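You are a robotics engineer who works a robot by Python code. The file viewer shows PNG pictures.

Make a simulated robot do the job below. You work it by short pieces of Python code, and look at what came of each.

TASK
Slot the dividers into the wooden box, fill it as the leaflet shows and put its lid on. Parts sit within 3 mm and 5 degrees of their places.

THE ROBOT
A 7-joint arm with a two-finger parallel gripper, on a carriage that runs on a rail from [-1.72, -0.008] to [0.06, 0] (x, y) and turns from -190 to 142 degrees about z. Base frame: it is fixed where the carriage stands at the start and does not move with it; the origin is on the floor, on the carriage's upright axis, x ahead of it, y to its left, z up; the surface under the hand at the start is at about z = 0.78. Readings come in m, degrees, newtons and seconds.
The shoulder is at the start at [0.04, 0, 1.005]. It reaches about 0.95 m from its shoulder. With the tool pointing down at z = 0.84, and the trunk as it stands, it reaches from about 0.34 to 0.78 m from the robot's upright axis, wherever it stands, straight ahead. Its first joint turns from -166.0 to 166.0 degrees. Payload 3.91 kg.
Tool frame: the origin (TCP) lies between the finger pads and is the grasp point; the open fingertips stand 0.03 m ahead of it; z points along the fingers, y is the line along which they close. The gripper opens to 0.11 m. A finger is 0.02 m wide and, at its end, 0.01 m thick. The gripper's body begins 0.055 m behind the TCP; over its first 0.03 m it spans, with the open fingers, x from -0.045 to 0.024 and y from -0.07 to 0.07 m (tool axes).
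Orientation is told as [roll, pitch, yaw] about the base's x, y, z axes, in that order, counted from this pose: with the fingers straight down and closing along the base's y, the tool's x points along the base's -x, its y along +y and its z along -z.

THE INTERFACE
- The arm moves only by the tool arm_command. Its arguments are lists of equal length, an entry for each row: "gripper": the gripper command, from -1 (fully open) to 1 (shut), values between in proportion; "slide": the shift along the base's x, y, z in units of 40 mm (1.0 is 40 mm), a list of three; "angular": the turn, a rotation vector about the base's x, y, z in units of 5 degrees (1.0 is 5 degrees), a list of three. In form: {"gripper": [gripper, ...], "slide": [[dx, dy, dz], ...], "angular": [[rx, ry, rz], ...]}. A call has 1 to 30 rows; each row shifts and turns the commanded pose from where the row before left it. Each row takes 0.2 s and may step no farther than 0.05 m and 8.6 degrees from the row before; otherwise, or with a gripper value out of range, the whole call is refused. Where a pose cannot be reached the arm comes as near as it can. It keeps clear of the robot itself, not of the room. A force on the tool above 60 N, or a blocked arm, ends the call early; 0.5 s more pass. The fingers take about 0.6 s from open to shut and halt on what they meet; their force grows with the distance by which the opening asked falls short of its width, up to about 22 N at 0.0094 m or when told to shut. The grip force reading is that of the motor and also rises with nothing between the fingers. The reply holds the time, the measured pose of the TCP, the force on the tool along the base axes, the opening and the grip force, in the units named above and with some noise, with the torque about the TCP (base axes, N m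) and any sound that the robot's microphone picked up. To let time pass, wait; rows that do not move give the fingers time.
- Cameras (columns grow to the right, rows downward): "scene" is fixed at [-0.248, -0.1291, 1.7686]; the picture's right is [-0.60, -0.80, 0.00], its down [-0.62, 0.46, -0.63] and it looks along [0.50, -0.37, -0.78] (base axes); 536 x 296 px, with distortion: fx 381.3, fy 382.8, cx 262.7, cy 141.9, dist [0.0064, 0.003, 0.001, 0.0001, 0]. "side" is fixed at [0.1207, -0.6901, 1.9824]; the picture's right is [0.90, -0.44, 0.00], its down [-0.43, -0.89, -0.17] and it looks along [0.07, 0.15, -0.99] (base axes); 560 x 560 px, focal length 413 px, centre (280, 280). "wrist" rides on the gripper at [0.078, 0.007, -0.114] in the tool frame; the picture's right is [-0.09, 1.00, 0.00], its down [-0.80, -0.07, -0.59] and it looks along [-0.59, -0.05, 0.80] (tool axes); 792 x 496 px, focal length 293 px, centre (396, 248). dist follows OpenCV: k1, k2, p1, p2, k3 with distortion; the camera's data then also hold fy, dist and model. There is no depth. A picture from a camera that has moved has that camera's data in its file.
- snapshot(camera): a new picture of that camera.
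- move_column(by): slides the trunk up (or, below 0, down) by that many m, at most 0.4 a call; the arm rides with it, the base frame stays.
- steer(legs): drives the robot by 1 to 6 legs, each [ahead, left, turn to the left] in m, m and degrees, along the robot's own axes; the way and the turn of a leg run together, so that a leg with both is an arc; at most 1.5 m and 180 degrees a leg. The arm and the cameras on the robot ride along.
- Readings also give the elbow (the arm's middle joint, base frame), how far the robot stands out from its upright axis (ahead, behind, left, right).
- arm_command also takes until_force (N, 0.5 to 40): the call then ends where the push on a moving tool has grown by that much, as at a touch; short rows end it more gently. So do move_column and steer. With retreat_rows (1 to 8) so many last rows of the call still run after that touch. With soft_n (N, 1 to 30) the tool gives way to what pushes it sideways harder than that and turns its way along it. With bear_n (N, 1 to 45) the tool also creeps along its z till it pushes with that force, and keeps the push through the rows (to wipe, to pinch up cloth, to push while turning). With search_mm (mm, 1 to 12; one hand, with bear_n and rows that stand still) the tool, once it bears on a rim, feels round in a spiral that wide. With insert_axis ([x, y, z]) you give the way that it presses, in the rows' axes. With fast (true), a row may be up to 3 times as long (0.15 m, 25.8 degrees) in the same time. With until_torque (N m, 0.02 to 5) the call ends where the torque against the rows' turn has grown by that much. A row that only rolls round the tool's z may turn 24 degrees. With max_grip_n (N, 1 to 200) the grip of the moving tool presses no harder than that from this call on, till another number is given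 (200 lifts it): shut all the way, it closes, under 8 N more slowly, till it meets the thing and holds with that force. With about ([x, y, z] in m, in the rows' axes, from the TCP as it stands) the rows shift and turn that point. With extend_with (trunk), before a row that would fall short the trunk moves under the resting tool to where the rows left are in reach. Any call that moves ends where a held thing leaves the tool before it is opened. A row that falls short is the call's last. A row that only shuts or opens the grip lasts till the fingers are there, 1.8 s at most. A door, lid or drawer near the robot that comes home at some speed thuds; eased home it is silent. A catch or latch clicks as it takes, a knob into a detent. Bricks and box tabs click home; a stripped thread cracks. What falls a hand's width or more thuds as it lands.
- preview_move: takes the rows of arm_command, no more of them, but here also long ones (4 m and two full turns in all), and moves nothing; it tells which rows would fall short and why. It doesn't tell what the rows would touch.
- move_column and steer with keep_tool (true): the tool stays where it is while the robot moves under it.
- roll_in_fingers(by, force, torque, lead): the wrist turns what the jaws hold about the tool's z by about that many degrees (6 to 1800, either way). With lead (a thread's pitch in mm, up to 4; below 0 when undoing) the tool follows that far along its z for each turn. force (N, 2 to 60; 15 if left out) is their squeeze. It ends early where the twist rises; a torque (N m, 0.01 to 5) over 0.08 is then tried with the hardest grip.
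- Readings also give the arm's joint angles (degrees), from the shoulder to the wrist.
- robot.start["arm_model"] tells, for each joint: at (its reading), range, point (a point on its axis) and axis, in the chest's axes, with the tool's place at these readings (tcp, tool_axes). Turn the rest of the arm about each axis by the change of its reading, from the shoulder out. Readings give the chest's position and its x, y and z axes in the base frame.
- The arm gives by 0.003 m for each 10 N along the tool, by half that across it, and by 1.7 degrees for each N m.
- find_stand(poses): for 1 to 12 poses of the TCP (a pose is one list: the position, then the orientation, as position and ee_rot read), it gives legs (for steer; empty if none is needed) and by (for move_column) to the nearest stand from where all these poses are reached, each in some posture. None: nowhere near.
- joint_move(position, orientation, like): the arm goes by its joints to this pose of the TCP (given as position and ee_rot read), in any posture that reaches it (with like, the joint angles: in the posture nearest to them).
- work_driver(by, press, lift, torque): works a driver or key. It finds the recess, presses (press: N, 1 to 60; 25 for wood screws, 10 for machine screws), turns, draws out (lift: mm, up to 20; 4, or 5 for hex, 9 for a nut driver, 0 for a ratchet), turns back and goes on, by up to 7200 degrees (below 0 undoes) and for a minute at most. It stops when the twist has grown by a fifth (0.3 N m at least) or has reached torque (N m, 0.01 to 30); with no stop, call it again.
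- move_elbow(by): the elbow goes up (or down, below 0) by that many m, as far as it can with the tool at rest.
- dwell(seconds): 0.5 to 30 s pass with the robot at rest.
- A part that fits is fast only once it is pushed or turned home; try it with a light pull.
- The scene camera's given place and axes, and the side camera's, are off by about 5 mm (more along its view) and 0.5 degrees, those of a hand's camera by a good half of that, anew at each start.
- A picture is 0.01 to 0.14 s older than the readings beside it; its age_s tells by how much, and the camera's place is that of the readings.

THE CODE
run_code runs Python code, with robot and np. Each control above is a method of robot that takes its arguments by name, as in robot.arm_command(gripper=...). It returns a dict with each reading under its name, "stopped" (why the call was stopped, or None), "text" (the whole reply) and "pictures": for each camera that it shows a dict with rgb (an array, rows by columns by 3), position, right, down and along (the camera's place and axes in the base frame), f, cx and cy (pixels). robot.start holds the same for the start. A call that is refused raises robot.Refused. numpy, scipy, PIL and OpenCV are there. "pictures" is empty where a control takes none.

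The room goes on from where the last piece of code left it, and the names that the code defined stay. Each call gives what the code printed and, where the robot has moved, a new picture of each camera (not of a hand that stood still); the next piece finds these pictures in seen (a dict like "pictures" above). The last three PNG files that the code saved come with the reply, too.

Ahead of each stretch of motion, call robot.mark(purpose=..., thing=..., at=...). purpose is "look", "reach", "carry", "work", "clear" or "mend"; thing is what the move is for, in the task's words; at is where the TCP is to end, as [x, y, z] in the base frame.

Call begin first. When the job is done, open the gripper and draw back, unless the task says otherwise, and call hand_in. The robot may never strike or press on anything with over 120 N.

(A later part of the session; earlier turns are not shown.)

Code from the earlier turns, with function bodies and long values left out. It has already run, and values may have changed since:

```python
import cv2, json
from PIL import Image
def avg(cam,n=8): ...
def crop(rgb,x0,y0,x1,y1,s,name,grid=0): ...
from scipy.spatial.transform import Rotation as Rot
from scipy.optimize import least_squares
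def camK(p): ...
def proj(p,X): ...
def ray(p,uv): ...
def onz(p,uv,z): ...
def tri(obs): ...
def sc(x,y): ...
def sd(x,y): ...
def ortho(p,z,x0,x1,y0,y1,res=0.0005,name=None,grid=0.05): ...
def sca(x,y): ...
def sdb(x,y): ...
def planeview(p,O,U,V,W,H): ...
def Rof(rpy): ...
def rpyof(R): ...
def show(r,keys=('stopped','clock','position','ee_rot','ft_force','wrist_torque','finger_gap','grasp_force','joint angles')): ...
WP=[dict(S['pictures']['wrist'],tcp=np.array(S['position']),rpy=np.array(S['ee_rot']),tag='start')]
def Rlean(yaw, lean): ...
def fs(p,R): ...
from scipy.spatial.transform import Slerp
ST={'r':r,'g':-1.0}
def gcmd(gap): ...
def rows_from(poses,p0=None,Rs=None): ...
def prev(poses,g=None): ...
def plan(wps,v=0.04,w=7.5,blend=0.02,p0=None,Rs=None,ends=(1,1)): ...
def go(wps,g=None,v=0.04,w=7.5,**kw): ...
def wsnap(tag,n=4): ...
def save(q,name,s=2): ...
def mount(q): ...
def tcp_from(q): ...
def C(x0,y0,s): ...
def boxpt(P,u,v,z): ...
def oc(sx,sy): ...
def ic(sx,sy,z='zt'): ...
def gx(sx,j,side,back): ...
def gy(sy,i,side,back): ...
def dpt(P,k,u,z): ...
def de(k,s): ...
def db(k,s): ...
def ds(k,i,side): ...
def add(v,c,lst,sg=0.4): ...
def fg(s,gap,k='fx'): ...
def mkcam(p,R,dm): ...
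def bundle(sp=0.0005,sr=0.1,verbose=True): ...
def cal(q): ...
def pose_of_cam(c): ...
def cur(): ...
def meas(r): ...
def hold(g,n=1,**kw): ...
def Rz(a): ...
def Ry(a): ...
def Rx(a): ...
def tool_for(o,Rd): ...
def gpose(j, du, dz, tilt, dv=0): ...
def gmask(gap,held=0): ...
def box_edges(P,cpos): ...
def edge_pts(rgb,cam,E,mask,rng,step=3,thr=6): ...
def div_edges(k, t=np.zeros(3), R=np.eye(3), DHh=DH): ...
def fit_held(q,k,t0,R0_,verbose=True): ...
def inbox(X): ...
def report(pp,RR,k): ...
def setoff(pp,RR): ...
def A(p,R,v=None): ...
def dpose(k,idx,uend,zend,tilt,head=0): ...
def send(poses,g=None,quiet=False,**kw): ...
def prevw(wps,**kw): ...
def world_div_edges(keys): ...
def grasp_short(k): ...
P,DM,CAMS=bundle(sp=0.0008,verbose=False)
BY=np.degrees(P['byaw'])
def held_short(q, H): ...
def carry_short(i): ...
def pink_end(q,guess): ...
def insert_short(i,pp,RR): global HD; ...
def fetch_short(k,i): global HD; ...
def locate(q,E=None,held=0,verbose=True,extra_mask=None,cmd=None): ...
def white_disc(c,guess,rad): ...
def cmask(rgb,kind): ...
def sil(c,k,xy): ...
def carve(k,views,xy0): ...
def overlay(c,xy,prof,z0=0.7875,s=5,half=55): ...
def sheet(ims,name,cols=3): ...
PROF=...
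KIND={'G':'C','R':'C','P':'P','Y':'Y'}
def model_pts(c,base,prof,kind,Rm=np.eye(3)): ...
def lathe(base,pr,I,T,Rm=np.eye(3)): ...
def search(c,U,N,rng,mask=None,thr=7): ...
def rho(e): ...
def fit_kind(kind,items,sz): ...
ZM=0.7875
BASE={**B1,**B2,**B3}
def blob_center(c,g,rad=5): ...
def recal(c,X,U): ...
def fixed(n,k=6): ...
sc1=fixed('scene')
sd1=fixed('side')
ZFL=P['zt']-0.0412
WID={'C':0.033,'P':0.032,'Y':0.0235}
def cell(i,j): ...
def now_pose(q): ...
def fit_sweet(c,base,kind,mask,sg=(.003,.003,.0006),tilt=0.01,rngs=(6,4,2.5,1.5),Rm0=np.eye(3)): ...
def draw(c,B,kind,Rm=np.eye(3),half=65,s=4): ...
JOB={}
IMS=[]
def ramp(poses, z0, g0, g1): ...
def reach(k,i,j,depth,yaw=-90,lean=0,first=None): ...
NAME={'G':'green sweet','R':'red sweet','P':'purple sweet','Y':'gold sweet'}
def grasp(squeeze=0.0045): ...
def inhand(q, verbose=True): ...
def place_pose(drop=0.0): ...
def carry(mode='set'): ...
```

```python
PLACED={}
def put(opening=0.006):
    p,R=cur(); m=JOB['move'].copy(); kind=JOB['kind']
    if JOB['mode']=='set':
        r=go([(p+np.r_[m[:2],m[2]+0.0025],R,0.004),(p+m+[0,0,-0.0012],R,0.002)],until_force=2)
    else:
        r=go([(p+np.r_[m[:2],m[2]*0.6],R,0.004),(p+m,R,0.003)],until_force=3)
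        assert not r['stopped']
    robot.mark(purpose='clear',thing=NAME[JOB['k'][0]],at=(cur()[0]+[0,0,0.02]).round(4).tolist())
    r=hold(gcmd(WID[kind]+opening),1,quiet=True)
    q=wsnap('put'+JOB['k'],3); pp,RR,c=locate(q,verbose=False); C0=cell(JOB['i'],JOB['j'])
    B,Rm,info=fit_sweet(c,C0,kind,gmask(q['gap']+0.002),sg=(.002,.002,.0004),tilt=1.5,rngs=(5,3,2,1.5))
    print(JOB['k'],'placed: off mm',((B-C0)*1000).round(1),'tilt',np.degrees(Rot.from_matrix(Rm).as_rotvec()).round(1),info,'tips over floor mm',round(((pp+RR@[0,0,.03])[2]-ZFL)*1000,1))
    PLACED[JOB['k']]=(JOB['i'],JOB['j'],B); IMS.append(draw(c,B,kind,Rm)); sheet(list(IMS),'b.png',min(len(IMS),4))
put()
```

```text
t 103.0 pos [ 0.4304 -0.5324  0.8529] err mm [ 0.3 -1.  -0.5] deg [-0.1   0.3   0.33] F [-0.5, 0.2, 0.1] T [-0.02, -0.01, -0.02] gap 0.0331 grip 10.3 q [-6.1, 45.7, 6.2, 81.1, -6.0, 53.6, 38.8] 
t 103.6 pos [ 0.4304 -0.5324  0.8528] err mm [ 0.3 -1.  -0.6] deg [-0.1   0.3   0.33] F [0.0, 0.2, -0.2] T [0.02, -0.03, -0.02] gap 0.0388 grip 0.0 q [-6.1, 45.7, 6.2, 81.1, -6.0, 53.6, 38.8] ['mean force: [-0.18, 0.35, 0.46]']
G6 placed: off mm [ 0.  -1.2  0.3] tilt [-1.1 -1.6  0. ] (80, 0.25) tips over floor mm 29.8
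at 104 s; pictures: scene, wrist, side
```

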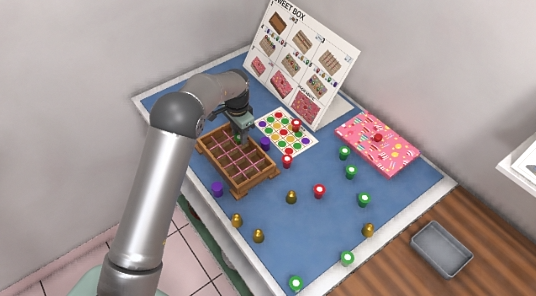

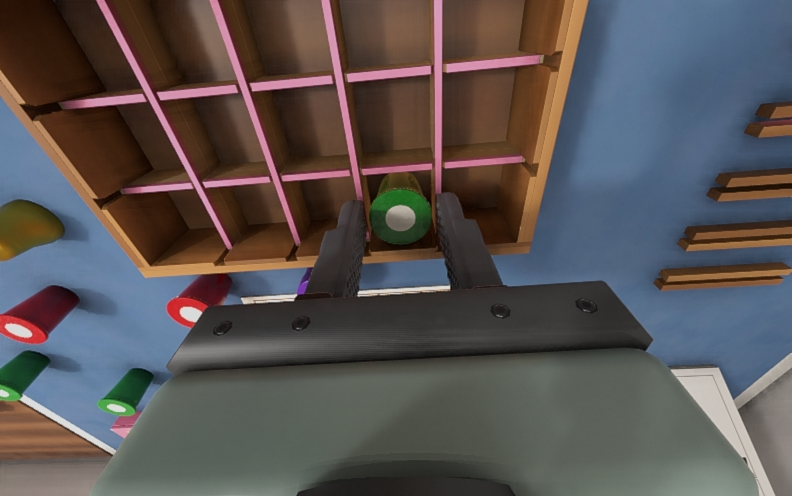

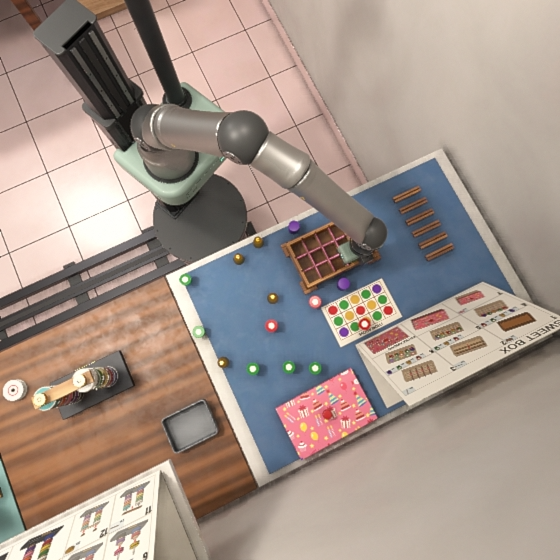

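```python
def inhand(q,verbose=True):
    RG=JOB['RG']; kind=JOB['kind']; c=mkcam(np.zeros(3),RG,DM); c['rgb']=q['rgb']
    nom=RG@[0,0,0.03]+[0,0,JOB['depth']-0.038]; b0=np.r_[JOB.get('b',nom)[:2],nom[2]]
    B,Rm,info=fit_sweet(c,b0,kind,gmask(q['gap']+0.002),sg=(.0015,.0015,.0003),tilt=1.0,rngs=(4,2.5,1.5))
    IMS.append(draw(c,B,kind,Rm,s=3))
    JOB['b']=B; JOB['Rm']=Rm
    print('in hand: off nominal mm',((B-nom)*1000).round(1),'tilt',np.degrees(Rot.from_matrix(Rm).as_rotvec()).round(1),info)
_draw=draw
def draw(c,B,kind,Rm=np.eye(3),half=65,s=3): return _draw(c,B,kind,Rm,half,3)
def carry(mode='set'):
    RG=JOB['RG']; JOB['mode']=mode
    low=min((RG@[x,0,0.03])[2] for x in (-.01,.01))
    z_end={'set':ZFL-JOB['b'][2],'rim':P['zt']+0.0008-low,'top':ZFL+0.038+0.0008-low}[mode]
    T=place_pose(); T[2]=z_end; JOB['T']=T
    p,R=cur(); hov=T+[0.0003,0.001,0.011 if mode=='set' else 0.008]; zb=-JOB['b'][2]
    d=hov-p; d[2]=0; L_=np.linalg.norm(d); u=d/L_*min(0.022,L_/3)
    wps=[(p+[0,0,0.012],R,0.012),(np.r_[p[:2],0.836+zb],R,0.028),(np.r_[(p+u)[:2],0.851+zb],R,0.03),(np.r_[(hov-u)[:2],0.851+zb],RG,0.04),(np.r_[hov[:2],0.840+zb],RG,0.02),(hov,RG,0.014)]
    t=prevw(wps); assert 'every row' in t,t
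    robot.mark(purpose='carry',thing=NAME[JOB['k'][0]],at=T.round(4).tolist())
    r=go(wps); assert not r['stopped']
    q=wsnap('hov'+JOB['k'],3); inhand(q); pp,RR,c=locate(q)
    JOB['pp'],JOB['RR']=pp,RR
    dR=RR@RG.T; mid=JOB['b']+[0,0,0.038]+JOB['Rm']@[0,0,-0.012]
    e=pp+dR@mid-cell(JOB['i'],JOB['j'])
    zt=T[2]-pp[2] if mode!='set' else ZFL-(pp+dR@JOB['b'])[2]
    JOB['move']=np.r_[-e[:2],zt]; print('move mm',(JOB['move']*1000).round(1)); sheet(list(IMS),'a.png',len(IMS))
reach('G5',2,-1,0.007,lean=-8)
assert np.abs(JOB['goal']-JOB['G']).max()<0.004
grasp(); assert 0.031<ST['r']['finger_gap']<0.035
carry('set')
```

```text
t 106.5 pos [ 0.1934 -0.7655  0.8665] err mm [-0.4 -1.1 -0.7] deg [-0.1  0.2  0.1] F [0.0, 0.3, -0.3] T [-0.03, 0.0, -0.01] gap 0.0489 grip 0.0 q [18.0, 62.6, 5.3, 45.4, -6.9, 64.1, 11.6] 
G5 seen off by mm [ 0.6 -0.1  0.7] (91, 0.28) goal vs plan [0.9 0.1 1.2]
t 108.0 pos [ 0.1947 -0.7645  0.8493] err mm [ 0.1 -0.2 -0.1] deg [-0.1  0.2  0.1] F [0.4, -0.2, 0.2] T [-0.01, 0.0, -0.02] gap 0.0332 grip 9.2 q [17.9, 63.8, 5.2, 45.9, -6.9, 62.4, 11.7] ['mean force: [-0.41, 0.02, 0.1]']
in hand: off nominal mm [ 0.1  0.7 -0. ] tilt [-0.4 -0.5  0. ] (77, 0.22)
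t 111.2 pos [ 0.3441 -0.5284  0.863 ] err mm [ 0.3 -0.7 -1.5] deg [-0.1   0.3   0.09] F [-0.6, 0.6, -1.1] T [0.0, -0.01, -0.03] gap 0.0332 grip 9.2 q [-1.6, 35.4, 3.9, 99.1, -10.5, 38.9, 37.3] 
in hand: off nominal mm [0.6 0.7 0.1] tilt [-0.4 -0.9  0. ] (64, 0.33)
locate: score 403 of 490 pose [ 0.3435 -0.5287  0.8625] [ -0.3   -8.08 -89.59] vs cmd [-0.3 -1.  -2. ]
move mm [-0.5  0.1 -9.1]
at 111 s; pictures: scene, wrist, side, a.png
```

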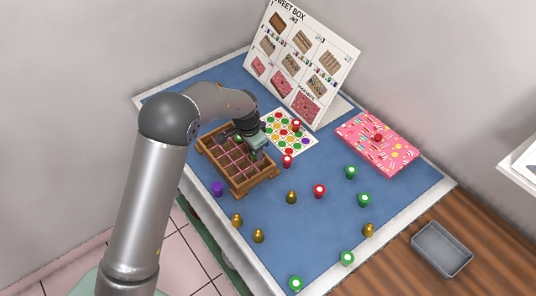

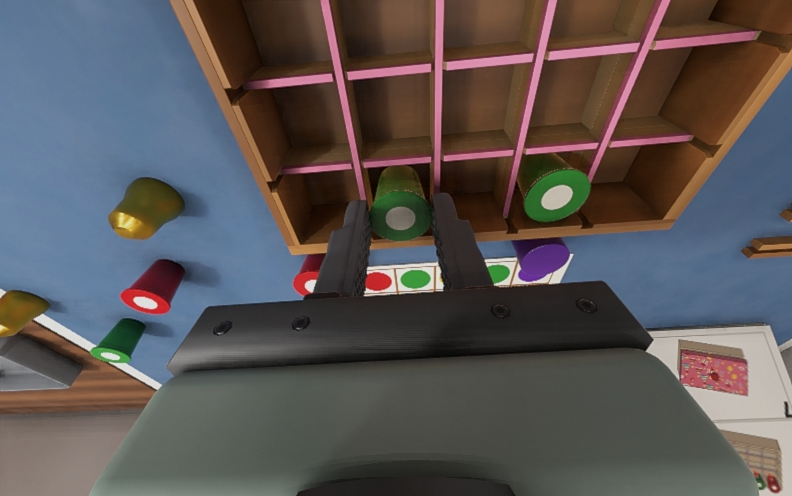

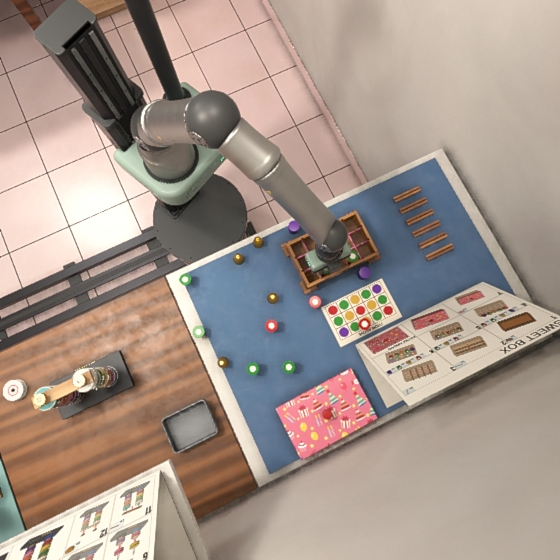

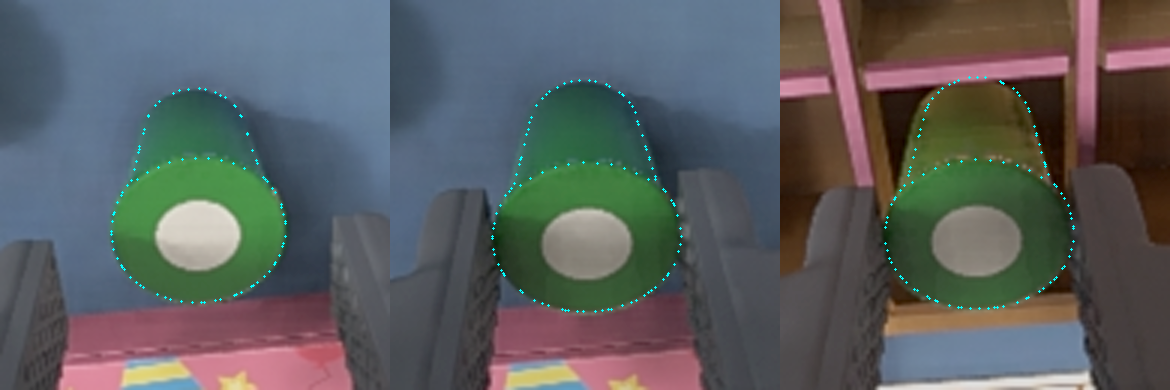

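```python
sd2=fixed('side'); sc2=fixed('scene')
a=cv2.resize(sd1['rgb'][190:400,160:440],None,fx=3,fy=3,interpolation=cv2.INTER_CUBIC); b=cv2.resize(sd2['rgb'][190:400,160:440],None,fx=3,fy=3,interpolation=cv2.INTER_CUBIC)
Image.fromarray(np.hstack([a,b])).save('a.png')
tags={q['tag']:q for q in WP}
Image.fromarray(np.vstack([np.hstack([tags['putG6']['rgb'][:330],tags['preG5']['rgb'][:330]]),np.hstack([tags['gripG5']['rgb'][:330],tags['hovG5']['rgb'][:330]])])).save('b.png')
crop(tags['hovG5']['rgb'],330,130,610,300,5,'c.png',10)
print(ST['r']['text'])
```

```text
clock: 111.2
position: [0.3441, -0.5284, 0.863]
ee_rot: [-0.3, -8.1, -89.6]
ft_force: [-0.6, 0.6, -1.1]
wrist_torque: [0.0, -0.01, -0.03]
finger_gap: 0.0332
grasp_force: 9.2
joint angles: [-1.6, 35.4, 3.9, 99.1, -10.5, 38.9, 37.3]
elbow: [0.1951, -0.2617, 1.2908]
joints allow a turn about the tool's z of: [190.0, -250.0]
trunk travel left (down, up): [-0.448, 0.142]
robot x, y, heading: [0.0625, -0.0012, -64.6]
stands out: [0.638, 0.951, 0.238, 1.854]
chest position: [0.0603, -0.0002, 1.0045]
chest axes: [[0.4282, -0.9037, -0.0001], [0.9037, 0.4282, 0.0], [0.0, -0.0001, 1.0]]
at 111 s; pictures: a.png, b.png, c.png
```

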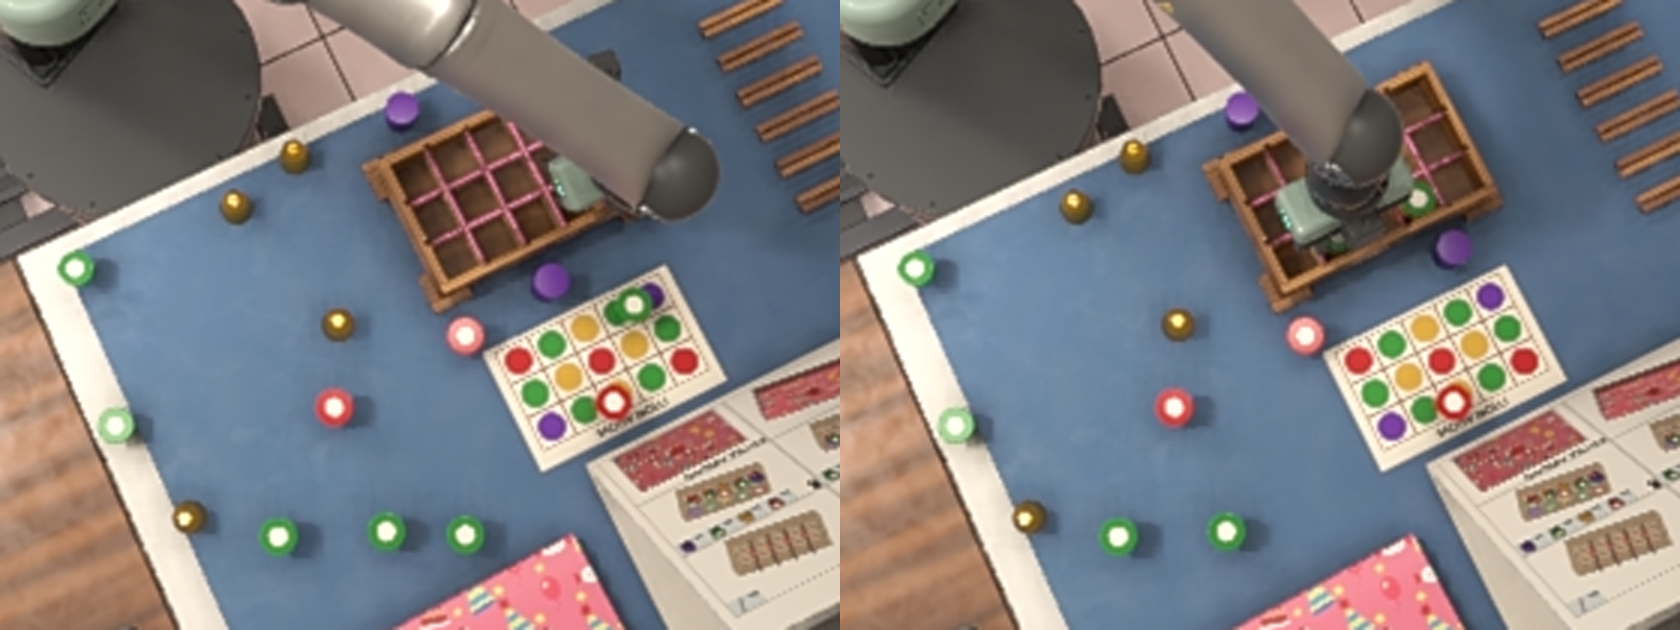

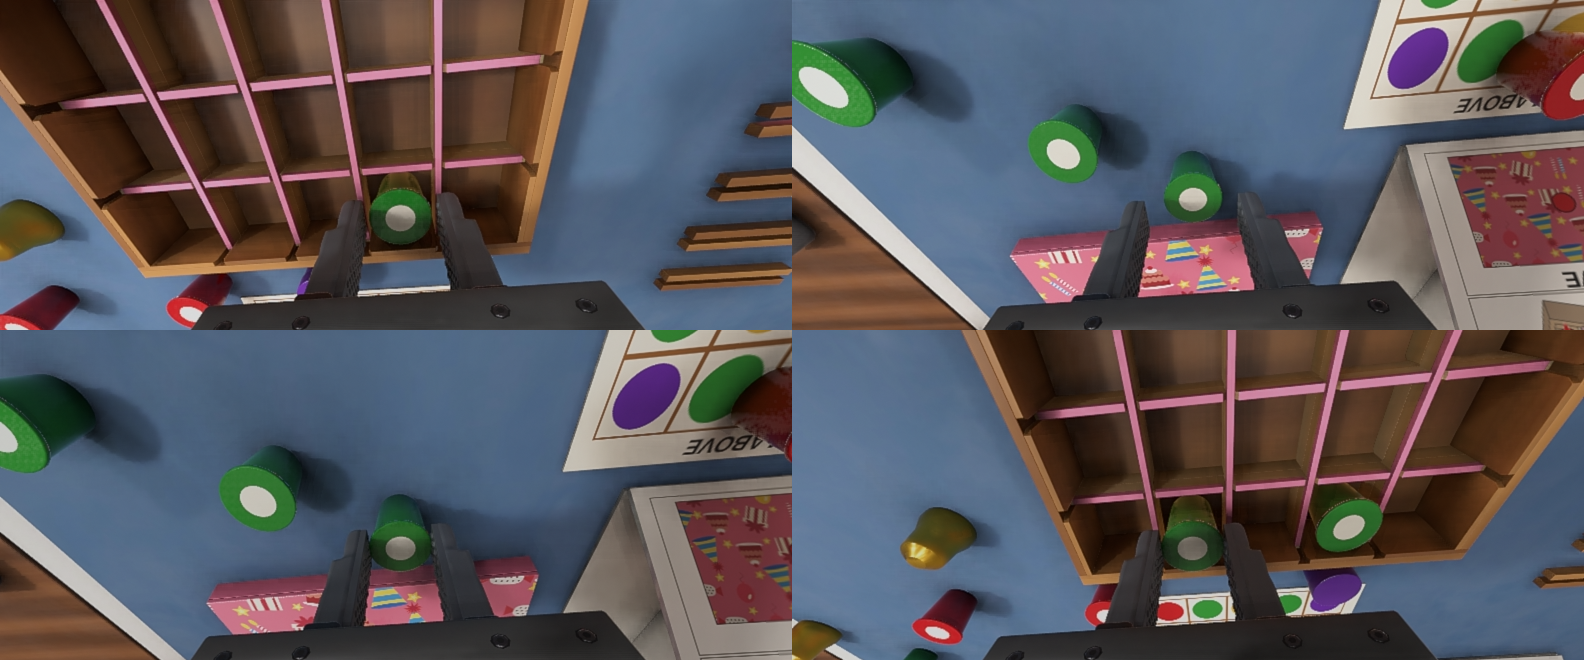

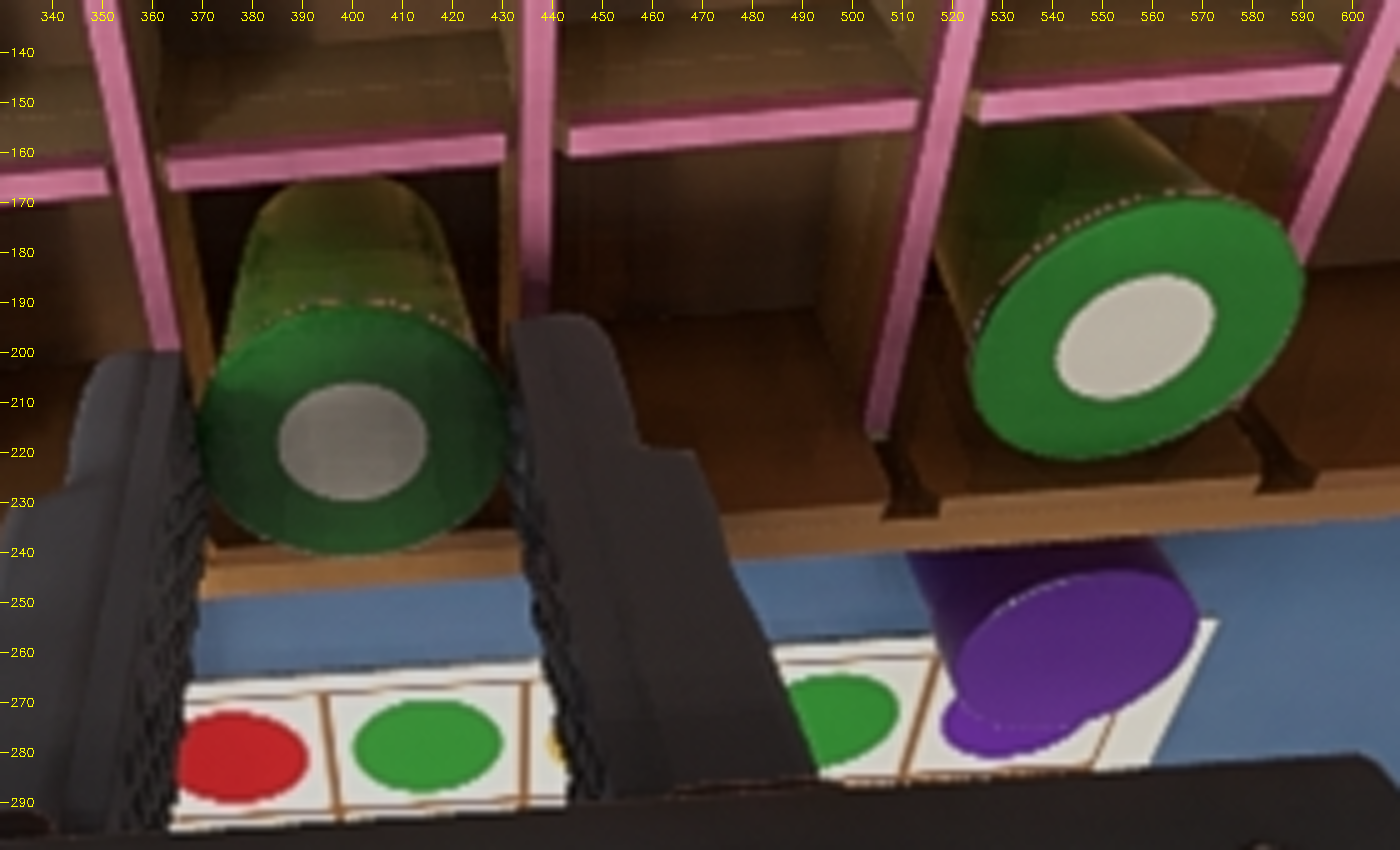

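```python
def put(opening=0.006):
    p,R=cur(); m=JOB['move'].copy(); kind=JOB['kind']
    if JOB['mode']=='set':
        r=go([(p+np.r_[m[:2],m[2]+0.0025],R,0.004),(p+m+[0,0,-0.0012],R,0.002)],until_force=2)
    else:
        r=go([(p+np.r_[m[:2],m[2]*0.6],R,0.004),(p+m,R,0.003)],until_force=3)
        assert not r['stopped']
    robot.mark(purpose='clear',thing=NAME[JOB['k'][0]],at=(cur()[0]+[0,0,0.02]).round(4).tolist())
    r=hold(gcmd(WID[kind]+opening),1,quiet=True)
    q=wsnap('put'+JOB['k'],3); pp,RR,c=locate(q,verbose=False); C0=cell(JOB['i'],JOB['j']); JOB['c']=c
    B,Rm,info=fit_sweet(c,C0,kind,gmask(q['gap']+0.002),sg=(.002,.002,.0004),tilt=1.0,rngs=(5,3,2,1.5))
    print(JOB['k'],'placed: off mm',((B-C0)*1000).round(1),'tilt',np.degrees(Rot.from_matrix(Rm).as_rotvec()).round(1),info,'tips over floor mm',round(((pp+RR@[0,0,.03])[2]-ZFL)*1000,1))
    PLACED[JOB['k']]=(JOB['i'],JOB['j'],B); IMS.append(draw(c,B,kind,Rm)); sheet(list(IMS),'a.png',len(IMS))
put()
def survey(show=True):
    sd_=fixed('side',3); sc_=fixed('scene',3); bad=[]
    for k,b in BASE.items():
        if k in PLACED: continue
        okc=[]
        for c,ref in ((sd_,REF[0]),(sc_,REF[1])):
            u=proj(c,b+[0,0,0.036]).round().astype(int); w=lambda im: im[max(u[1]-6,0):u[1]+7,u[0]-6:u[0]+7].astype(float)
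            a,b_=w(c['rgb']),w(ref['rgb']); a=a-a.mean(); b_=b_-b_.mean(); okc.append(round(float((a*b_).sum()/np.sqrt((a*a).sum()*(b_*b_).sum())),2))
        if max(okc)<0.95: bad.append((k,okc))
    if show: print('survey: changed or hidden:',bad)
    return bad
sd3=fixed('side'); sc3=fixed('scene')
g=tri([(sd3,(364.0,272.2)),(JOB['c'],(543,262))]); print(g)
B,_,info=fit_sweet(JOB['c'],np.r_[onz(sd3,(364.0,272.2),0.8255)[:2],ZM],'P',gmask(0.04),rngs=(8,5,3,1.5)); print(B,info)
Image.fromarray(draw(JOB['c'],B,'P')).save('b.png')
BASE['P2']=B; REF=(sd1,sc1); survey(); REF=(sd3,sc3)
```

```text
t 112.4 pos [ 0.3441 -0.5283  0.8539] err mm [ 0.8 -0.7 -0.3] deg [-0.3   0.29  0.19] F [-0.6, -0.2, 0.3] T [0.01, 0.02, -0.02] gap 0.0332 grip 8.8 q [-1.7, 36.4, 3.8, 99.3, -10.6, 37.7, 37.4] 
t 113.0 pos [ 0.3436 -0.5279  0.8538] err mm [ 0.3 -0.3 -0.4] deg [-0.3   0.29  0.19] F [-0.5, 0.3, -0.6] T [0.01, -0.01, -0.01] gap 0.039 grip 0.0 q [-1.6, 36.3, 3.7, 99.4, -10.6, 37.7, 37.4] ['mean force: [0.21, 0.25, -0.07]']
G5 placed: off mm [-0.4  0.2  0.4] tilt [-1.2 -1.   0. ] (71, 0.43) tips over floor mm 30.4
(array([ 0.4395, -0.5898,  0.8181]), [np.float64(0.0019503603438697065), np.float64(0.0019503603438696894)])
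[ 0.44   -0.5899  0.7877] (39, 0.27)
survey: changed or hidden: [('P2', [0.5, 0.25])]
at 113 s; pictures: scene, wrist, side, a.png, b.png
```

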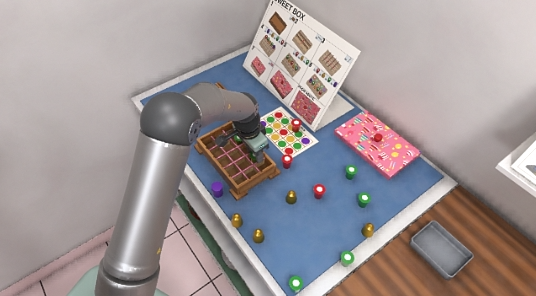

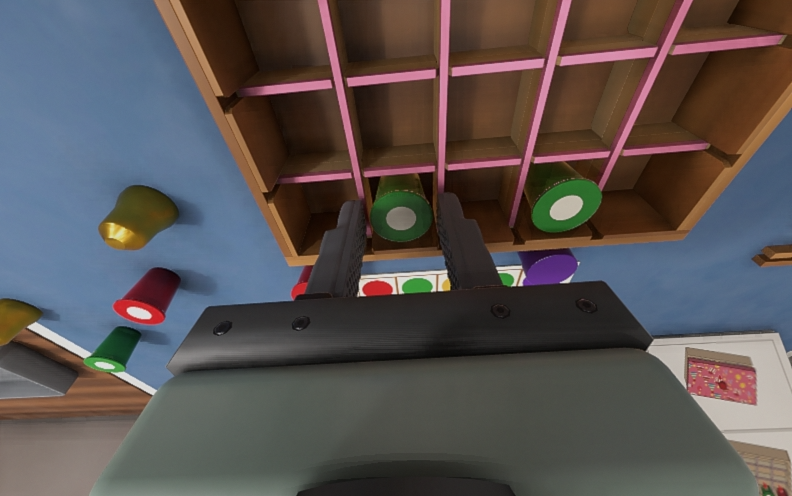

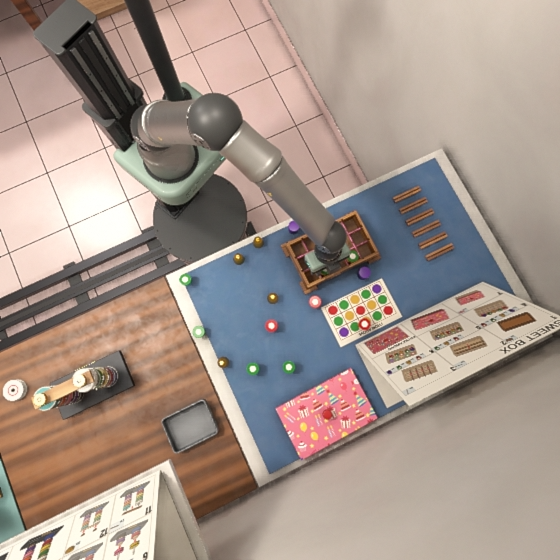

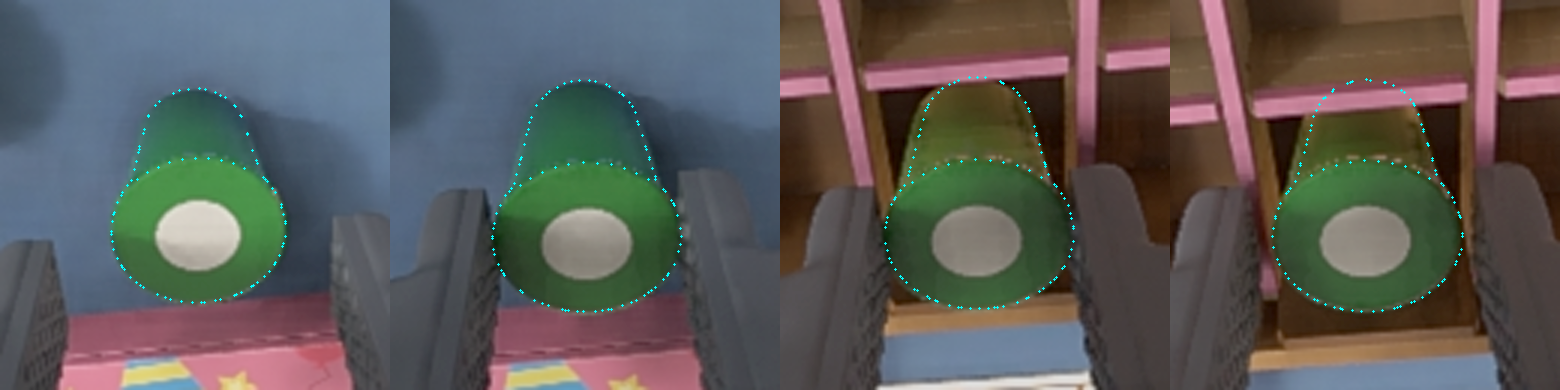

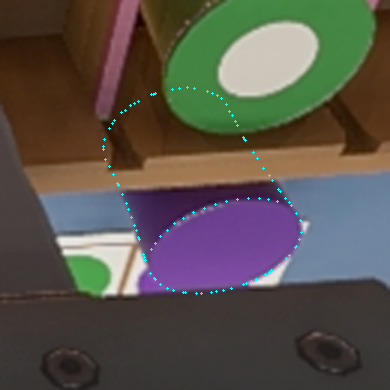

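```python
reach('Y3',3,-1,0.0095)
assert np.abs(JOB['goal']-JOB['G']).max()<0.004
grasp(); assert 0.020<ST['r']['finger_gap']<0.026
carry('set')
```

```text
t 115.0 pos [ 0.1712 -0.5406  0.8673] err mm [-1.1 -0.1 -0.2] deg [-0.4   0.4   0.33] F [-0.2, -0.1, -0.1] T [0.02, -0.01, 0.01] gap 0.039 grip 0.0 q [20.1, 32.4, 6.9, 103.6, -6.0, 44.0, 14.8] 
Y3 seen off by mm [1.2 1.1 0.8] (66, 0.16) goal vs plan [1.9 1.7 1.2]
t 116.9 pos [ 0.175  -0.5408  0.8462] err mm [ 0.8 -2.  -1. ] deg [-0.    0.1   0.43] F [-0.2, 0.0, -0.2] T [0.0, 0.01, -0.01] gap 0.0239 grip 9.9 q [19.8, 34.5, 6.8, 104.0, -6.0, 41.8, 15.0] ['mean force: [-0.25, -0.09, -0.1]']
in hand: off nominal mm [-0.   0.6 -0. ] tilt [ 0.1 -0.1  0. ] (53, 0.15)
t 119.9 pos [ 0.3876 -0.5316  0.8626] err mm [ 0.7 -0.   0.4] deg [-0.    0.1   0.43] F [-0.7, -0.2, -0.6] T [0.0, 0.01, -0.02] gap 0.0239 grip 9.5 q [-1.4, 41.7, 7.5, 87.3, -6.6, 51.4, 36.0] 
in hand: off nominal mm [ 0.4 -0.1  0.2] tilt [1.8 0.4 0. ] (47, 0.23)
locate: score 456 of 520 pose [ 0.3861 -0.5326  0.8608] [ -0.13   0.06 -89.51] vs cmd [-0.8 -1.  -1.5]
move mm [ 0.3  0.4 -9.7]
at 120 s; pictures: scene, wrist, side, a.png
```

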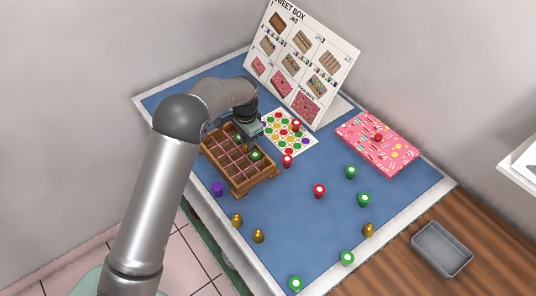

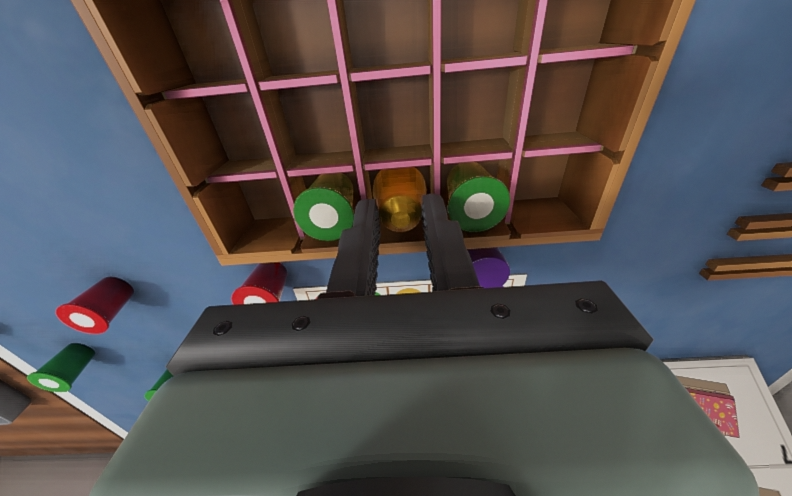

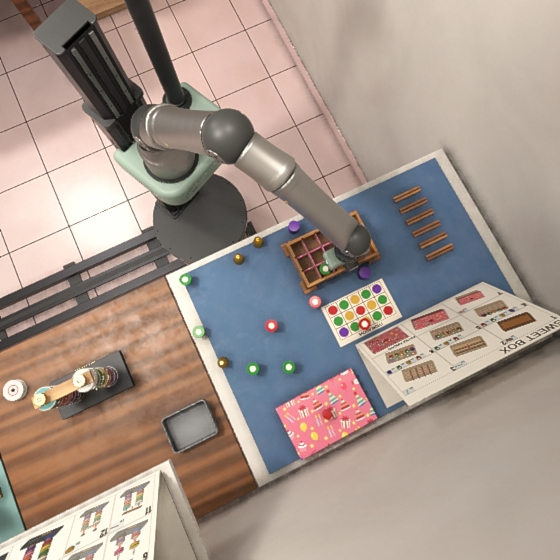

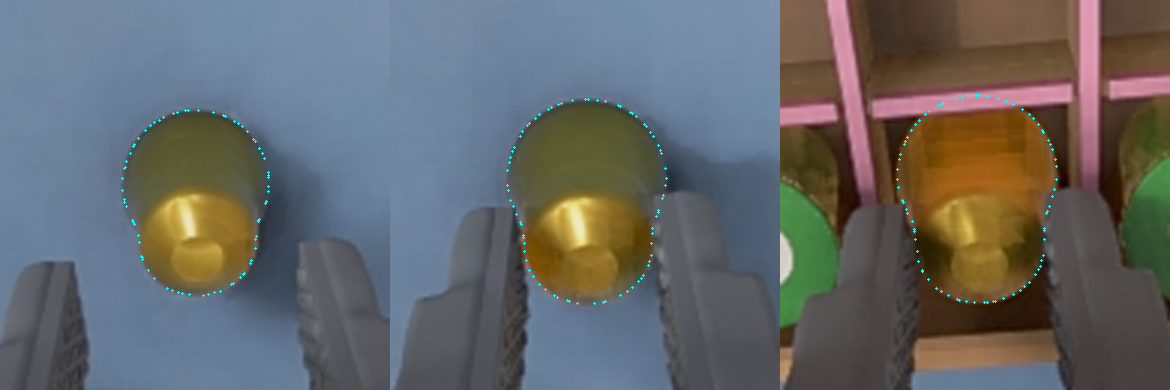

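```python
JOB['move'][1]+=0.0002
put(opening=0.0045)
def check_placed(c,gap,draw_=False):
    out=[]
    for k,(i,j,B0) in PLACED.items():
        C0=cell(i,j); u=proj(c,C0+[0,0,.038]); m=gmask(gap+0.002)
        if not(0<u[0]<791 and 0<u[1]<495) or not m[int(u[1]),int(u[0])]: continue
        if k[0] in 'GR':
            b=white_disc(c,C0+[0,0,.038],0.006)
            if b: out.append((k,((onz(c,b[0],C0[2]+.038)-C0)[:2]*1000).round(1).tolist()))
    print('cup tops off their cells, mm:',out)
check_placed(JOB['c'],0.028); survey()
reach('R2',5,-1,0.0042)
```

```text
t 121.6 pos [ 0.3866 -0.5317  0.8517] err mm [-0.6 -0.7  0. ] deg [-0.    0.1   0.43] F [0.0, -0.2, 0.4] T [0.01, -0.04, -0.02] gap 0.0239 grip 10.2 q [-1.6, 42.5, 7.4, 87.6, -6.7, 50.2, 36.1] ['touch in row 5 of 5']
t 122.2 pos [ 0.3866 -0.5317  0.8517] err mm [-0.6 -0.7  0. ] deg [-0.    0.1   0.43] F [-0.3, -0.5, -0.5] T [0.03, 0.0, 0.01] gap 0.0276 grip 0.1 q [-1.6, 42.5, 7.4, 87.6, -6.7, 50.2, 36.1] ['mean force: [0.03, -0.1, 0.2]']
Y3 placed: off mm [0.4 0.5 0.2] tilt [0.1 0.4 0. ] (53, 0.52) tips over floor mm 28.0
cup tops off their cells, mm: [('G5', [-4.0, -0.3])]
survey: changed or hidden: []
t 124.0 pos [ 0.2748 -0.6063  0.8652] err mm [-0.8 -1.9 -2.3] deg [-0.    0.1   0.43] F [0.3, 0.3, -0.8] T [0.01, -0.03, 0.01] gap 0.0496 grip 0.1 q [10.5, 43.7, 6.4, 82.5, -5.7, 54.0, 22.3] 
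R2 seen off by mm [0.2 0.4 0.6] (84, 0.16) goal vs plan [0.7 1.3 1.7]
at 124 s; pictures: scene, wrist, side, a.png
```

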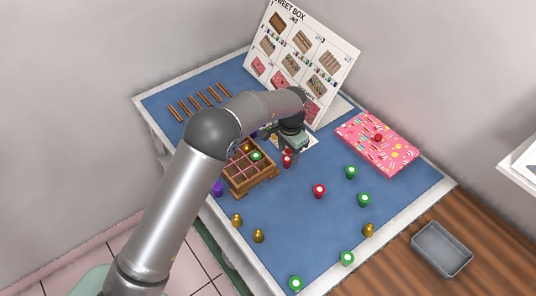

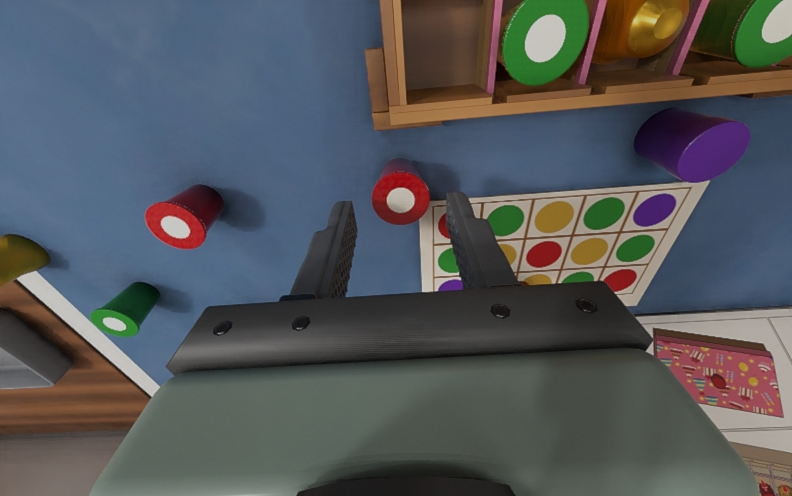

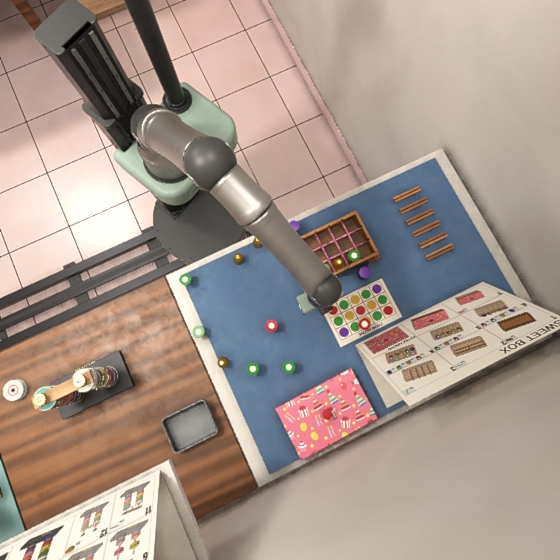

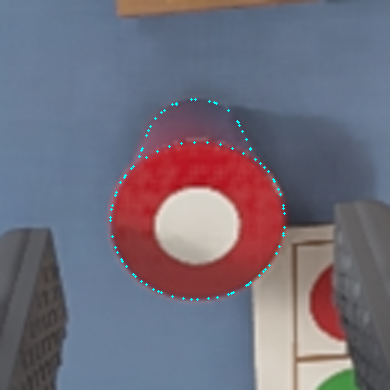

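```python
tags={q['tag']:q for q in WP}
ims=[]
for t in ('hovY3','putY3'):
    ims.append(cv2.resize(tags[t]['rgb'][150:270,270:530],None,fx=5,fy=5,interpolation=cv2.INTER_CUBIC))
Image.fromarray(np.vstack(ims)).save('a.png')
for t in ('hovY3','putY3','preR2'):
    q=tags[t]; pp,RR,c=locate(q,cmd=tcp_from(q))
    for k in ('G5','G6'):
        C0=cell(*PLACED[k][:2]); b=white_disc(c,C0+[0,0,.038],0.008)
        B,Rm,info=fit_sweet(c,C0,'C',gmask(q['gap']+0.002),sg=(.002,.002,.0004),tilt=1.0,rngs=(8,5,3,2,1.5))
        print(t,k,None if b is None else ((onz(c,b[0],C0[2]+.038)-C0)[:2]*1000).round(1),((B-C0)*1000).round(1),np.degrees(Rot.from_matrix(Rm).as_rotvec()).round(1),info)
crop(tags['preR2']['rgb'],460,0,792,120,4,'b.png',20)
```

```text
locate: score 456 of 520 pose [ 0.3861 -0.5326  0.8608] [ -0.13   0.07 -89.51] vs cmd [-0.2  0.5  1.2]
hovY3 G5 [-0.7 -0.3] [-1.  -0.1  0.2] [0.6 0.6 0. ] (51, 0.21)
hovY3 G6 None [ 0.1 -1.1  0. ] [ 0.2 -1.2  0. ] (56, 0.27)
locate: score 482 of 556 pose [ 0.3868 -0.532   0.8507] [ -0.1    0.02 -89.52] vs cmd [-0.1 -0.7 -0.9]
putY3 G5 [-4.  -0.3] [-4.1 -0.1  0.3] [-0.  -0.5  0. ] (51, 0.19)
putY3 G6 None [ 4.4 -1.2  0.3] [-0.7  0.2  0. ] (58, 0.2)
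locate: score 319 of 363 pose [ 0.274  -0.6052  0.8678] [ -0.14   0.09 -89.49] vs cmd [-0.9  1.2  2.2]
preR2 G5 [-3.7 -0.3] [-2.2  0.4 -0.1] [-0.3 -1.5  0. ] (53, 0.6)
preR2 G6 None [ 5.2 -1.6  0.2] [-1.4  0.9  0. ] (54, 0.42)
at 124 s; pictures: a.png, b.png
```

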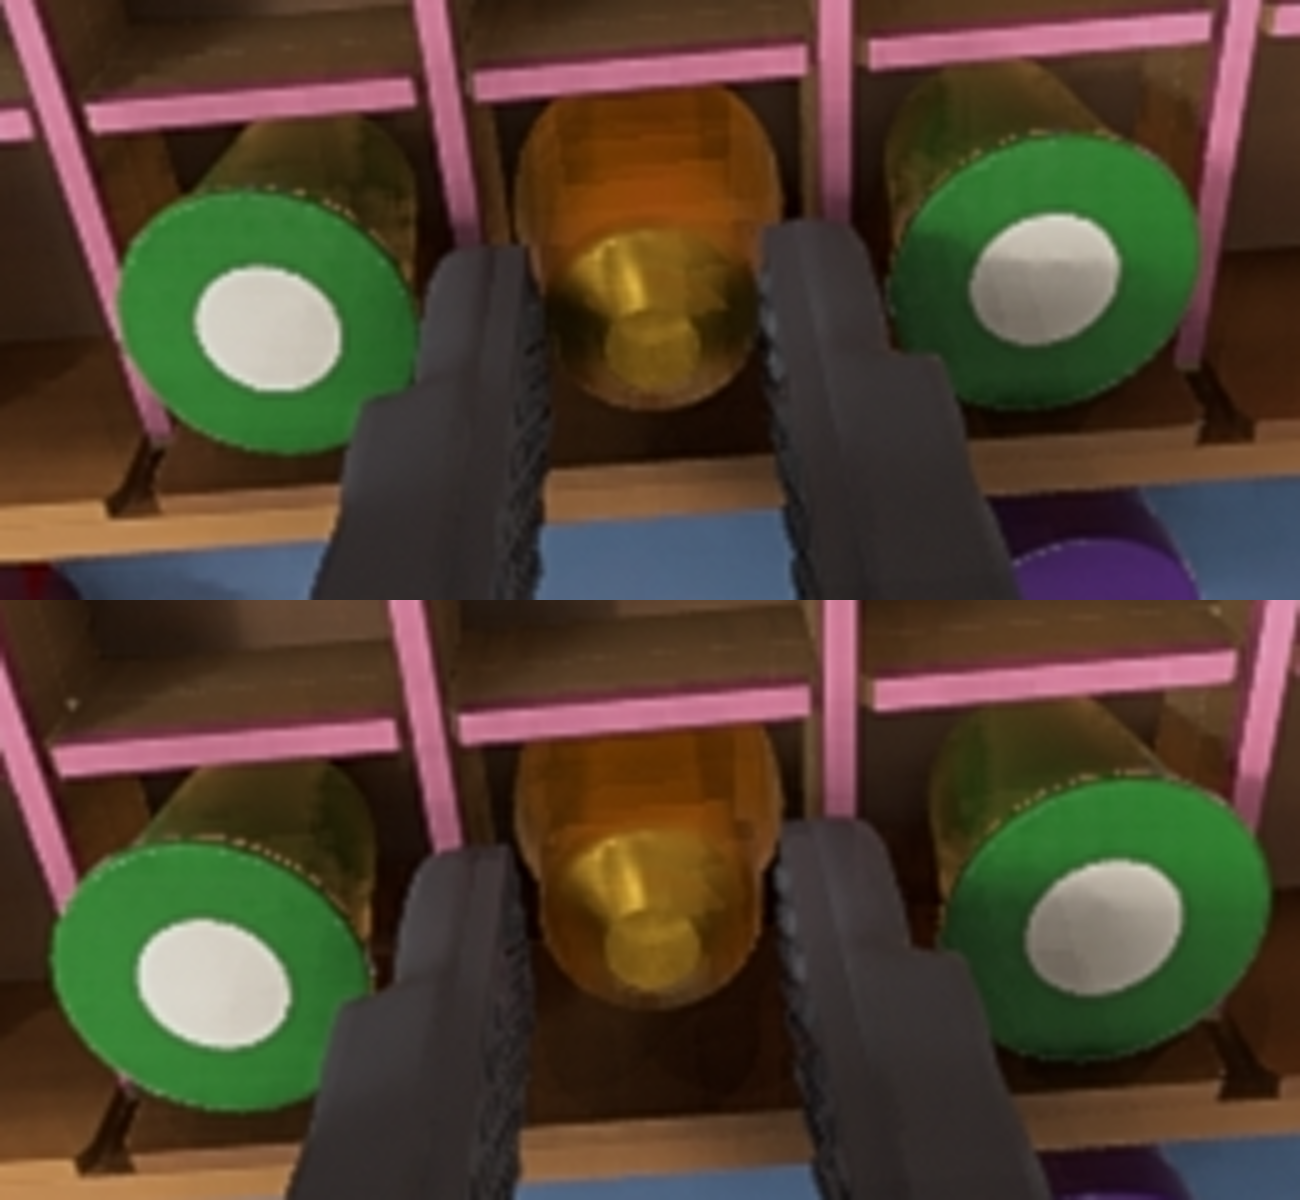

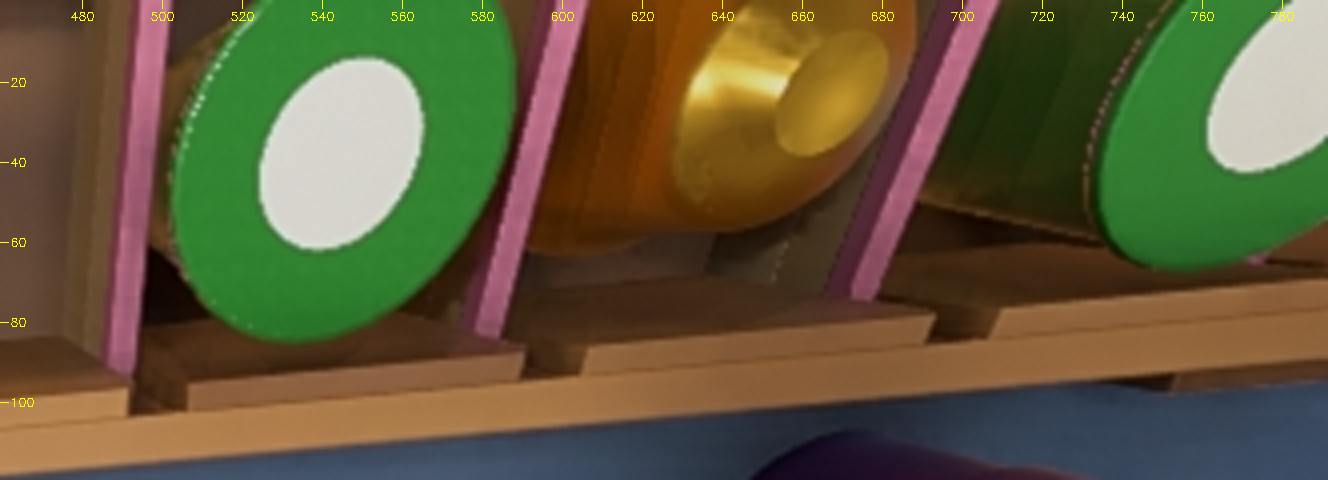

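```python
PURP={'reach':'reach','carry':'carry','clear':'clear'}
def reach(k,i,j,depth,yaw=-90,lean=0,pre_open=0.014,purpose='reach'):
    kind=KIND[k[0]]; RG=Rlean(yaw+BY,lean); tip=BASE[k]+[0,0,0.038-depth]; G=tip-RG@[0,0,0.03]
    JOB.clear(); JOB.update(k=k,kind=kind,i=i,j=j,depth=depth,RG=RG,G=G); IMS.clear()
    p,R=cur(); pre=G+[0.0005,0.001,depth+0.013]; zs=0.882
    d=pre-p; d[2]=0; L_=np.linalg.norm(d); u=d/L_*min(0.025,L_/3)
    Sl=Slerp([0,1],Rot.from_matrix([R,RG])); f=np.linalg.norm(u)/L_
    wps=[(np.r_[p[:2],max(p[2]+0.006,0.872)],R,0.02),(np.r_[(p+u)[:2],zs+0.004],Sl(f*0.5).as_matrix(),0.03),(np.r_[(pre-u)[:2],zs],Sl(1-f*0.3).as_matrix(),0.04),(pre,RG,0.02)]
    t=prevw(wps); assert 'every row' in t,t
    poses,_=plan(wps,w=8.0)
    robot.mark(purpose=purpose,thing=NAME[k[0]],at=G.round(4).tolist())
    g1=gcmd(WID[kind]+pre_open)
    if abs(g1-ST['g'])*0.055<0.0035: g1=ST['g']
    r=send(poses,ramp(poses,0.838,ST['g'],g1)); assert not r['stopped']
    q=wsnap('pre'+k,3); pn,Rn=now_pose(q); c=mkcam(pn,Rn,DM); c['rgb']=q['rgb']
    B,_,info=fit_sweet(c,BASE[k],kind,gmask(q['gap']),sg=(.003,.003,.0004)); IMS.append(draw(c,B,kind))
    JOB['goal']=cur()[0]+(B-pn)+[0,0,0.038-depth]-Rn@[0,0,0.03]
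    print(k,'seen off by mm',((B-BASE[k])*1000).round(1),info,'goal vs plan',((JOB['goal']-G)*1000).round(1))
    sheet(list(IMS),'a.png',1)
    assert np.abs(JOB['goal']-G).max()<0.004 and info[1]<0.5 and info[0]>35
def grasp(squeeze=0.0045):
    kind=JOB['kind']; p,R=cur(); goal=JOB['goal']
    poses,_=plan([(np.r_[goal[:2],p[2]-0.008],R,0.008),(goal,R,0.008)]); n=len(poses)
    w=WID[kind]; gs=[ST['g']]*(n+1)+[gcmd(w-squeeze)]*2
    r=send(poses+[poses[-1]]*3,gs); assert not r['stopped']
    q=wsnap('grip'+JOB['k'],3); inhand(q); sheet(list(IMS),'a.png',len(IMS))
    assert abs(r['finger_gap']-w)<0.0025 and r['grasp_force']>4
    return q
BASE['G5']=cell(2,-1)+[-0.0039,-0.0002,0]; BASE['G6']=cell(4,-1)+[0.0046,-0.0013,0]
reach('G5',2,-1,0.0042,pre_open=0.011,purpose='mend')
q=grasp()
pp,RR,c=locate(q); dR=RR@JOB['RG'].T
print('top off cell',((pp+dR@(JOB['b']+[0,0,.038])-cell(2,-1))*1000).round(1),'tips over floor',((pp+RR@[0,0,.03])[2]-ZFL)*1000)
```

```text
t 125.4 pos [ 0.3395 -0.53    0.8728] err mm [-0.7  1.4 -0.9] deg [-0.1   0.2   0.43] F [0.4, -1.3, 0.7] T [0.02, -0.03, -0.01] gap 0.0446 grip 0.1 q [2.1, 37.6, 6.6, 92.9, -5.5, 49.8, 31.4] 
G5 seen off by mm [0.5 0.1 0.4] (78, 0.39) goal vs plan [ 1.  -0.1  1.4]
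t 127.0 pos [ 0.3397 -0.5333  0.8584] err mm [-1.  -0.9  0.5] deg [-0.    0.2   0.43] F [0.9, -0.8, 0.3] T [-0.03, 0.01, 0.0] gap 0.0329 grip 9.7 q [2.0, 39.1, 6.4, 92.9, -5.6, 48.3, 31.4] ['mean force: [-0.35, 0.21, 0.47]']
in hand: off nominal mm [0.1 1.  0.1] tilt [-0.8  1.   0. ] (59, 0.31)
locate: score 411 of 488 pose [ 0.3398 -0.5332  0.8571] [ -0.21   0.06 -89.52] vs cmd [-0.9 -0.8 -0.8]
top off cell [-3.8 -0.  38.7] tips over floor 34.394776137112835
at 127 s; pictures: scene, wrist, side, a.png
```

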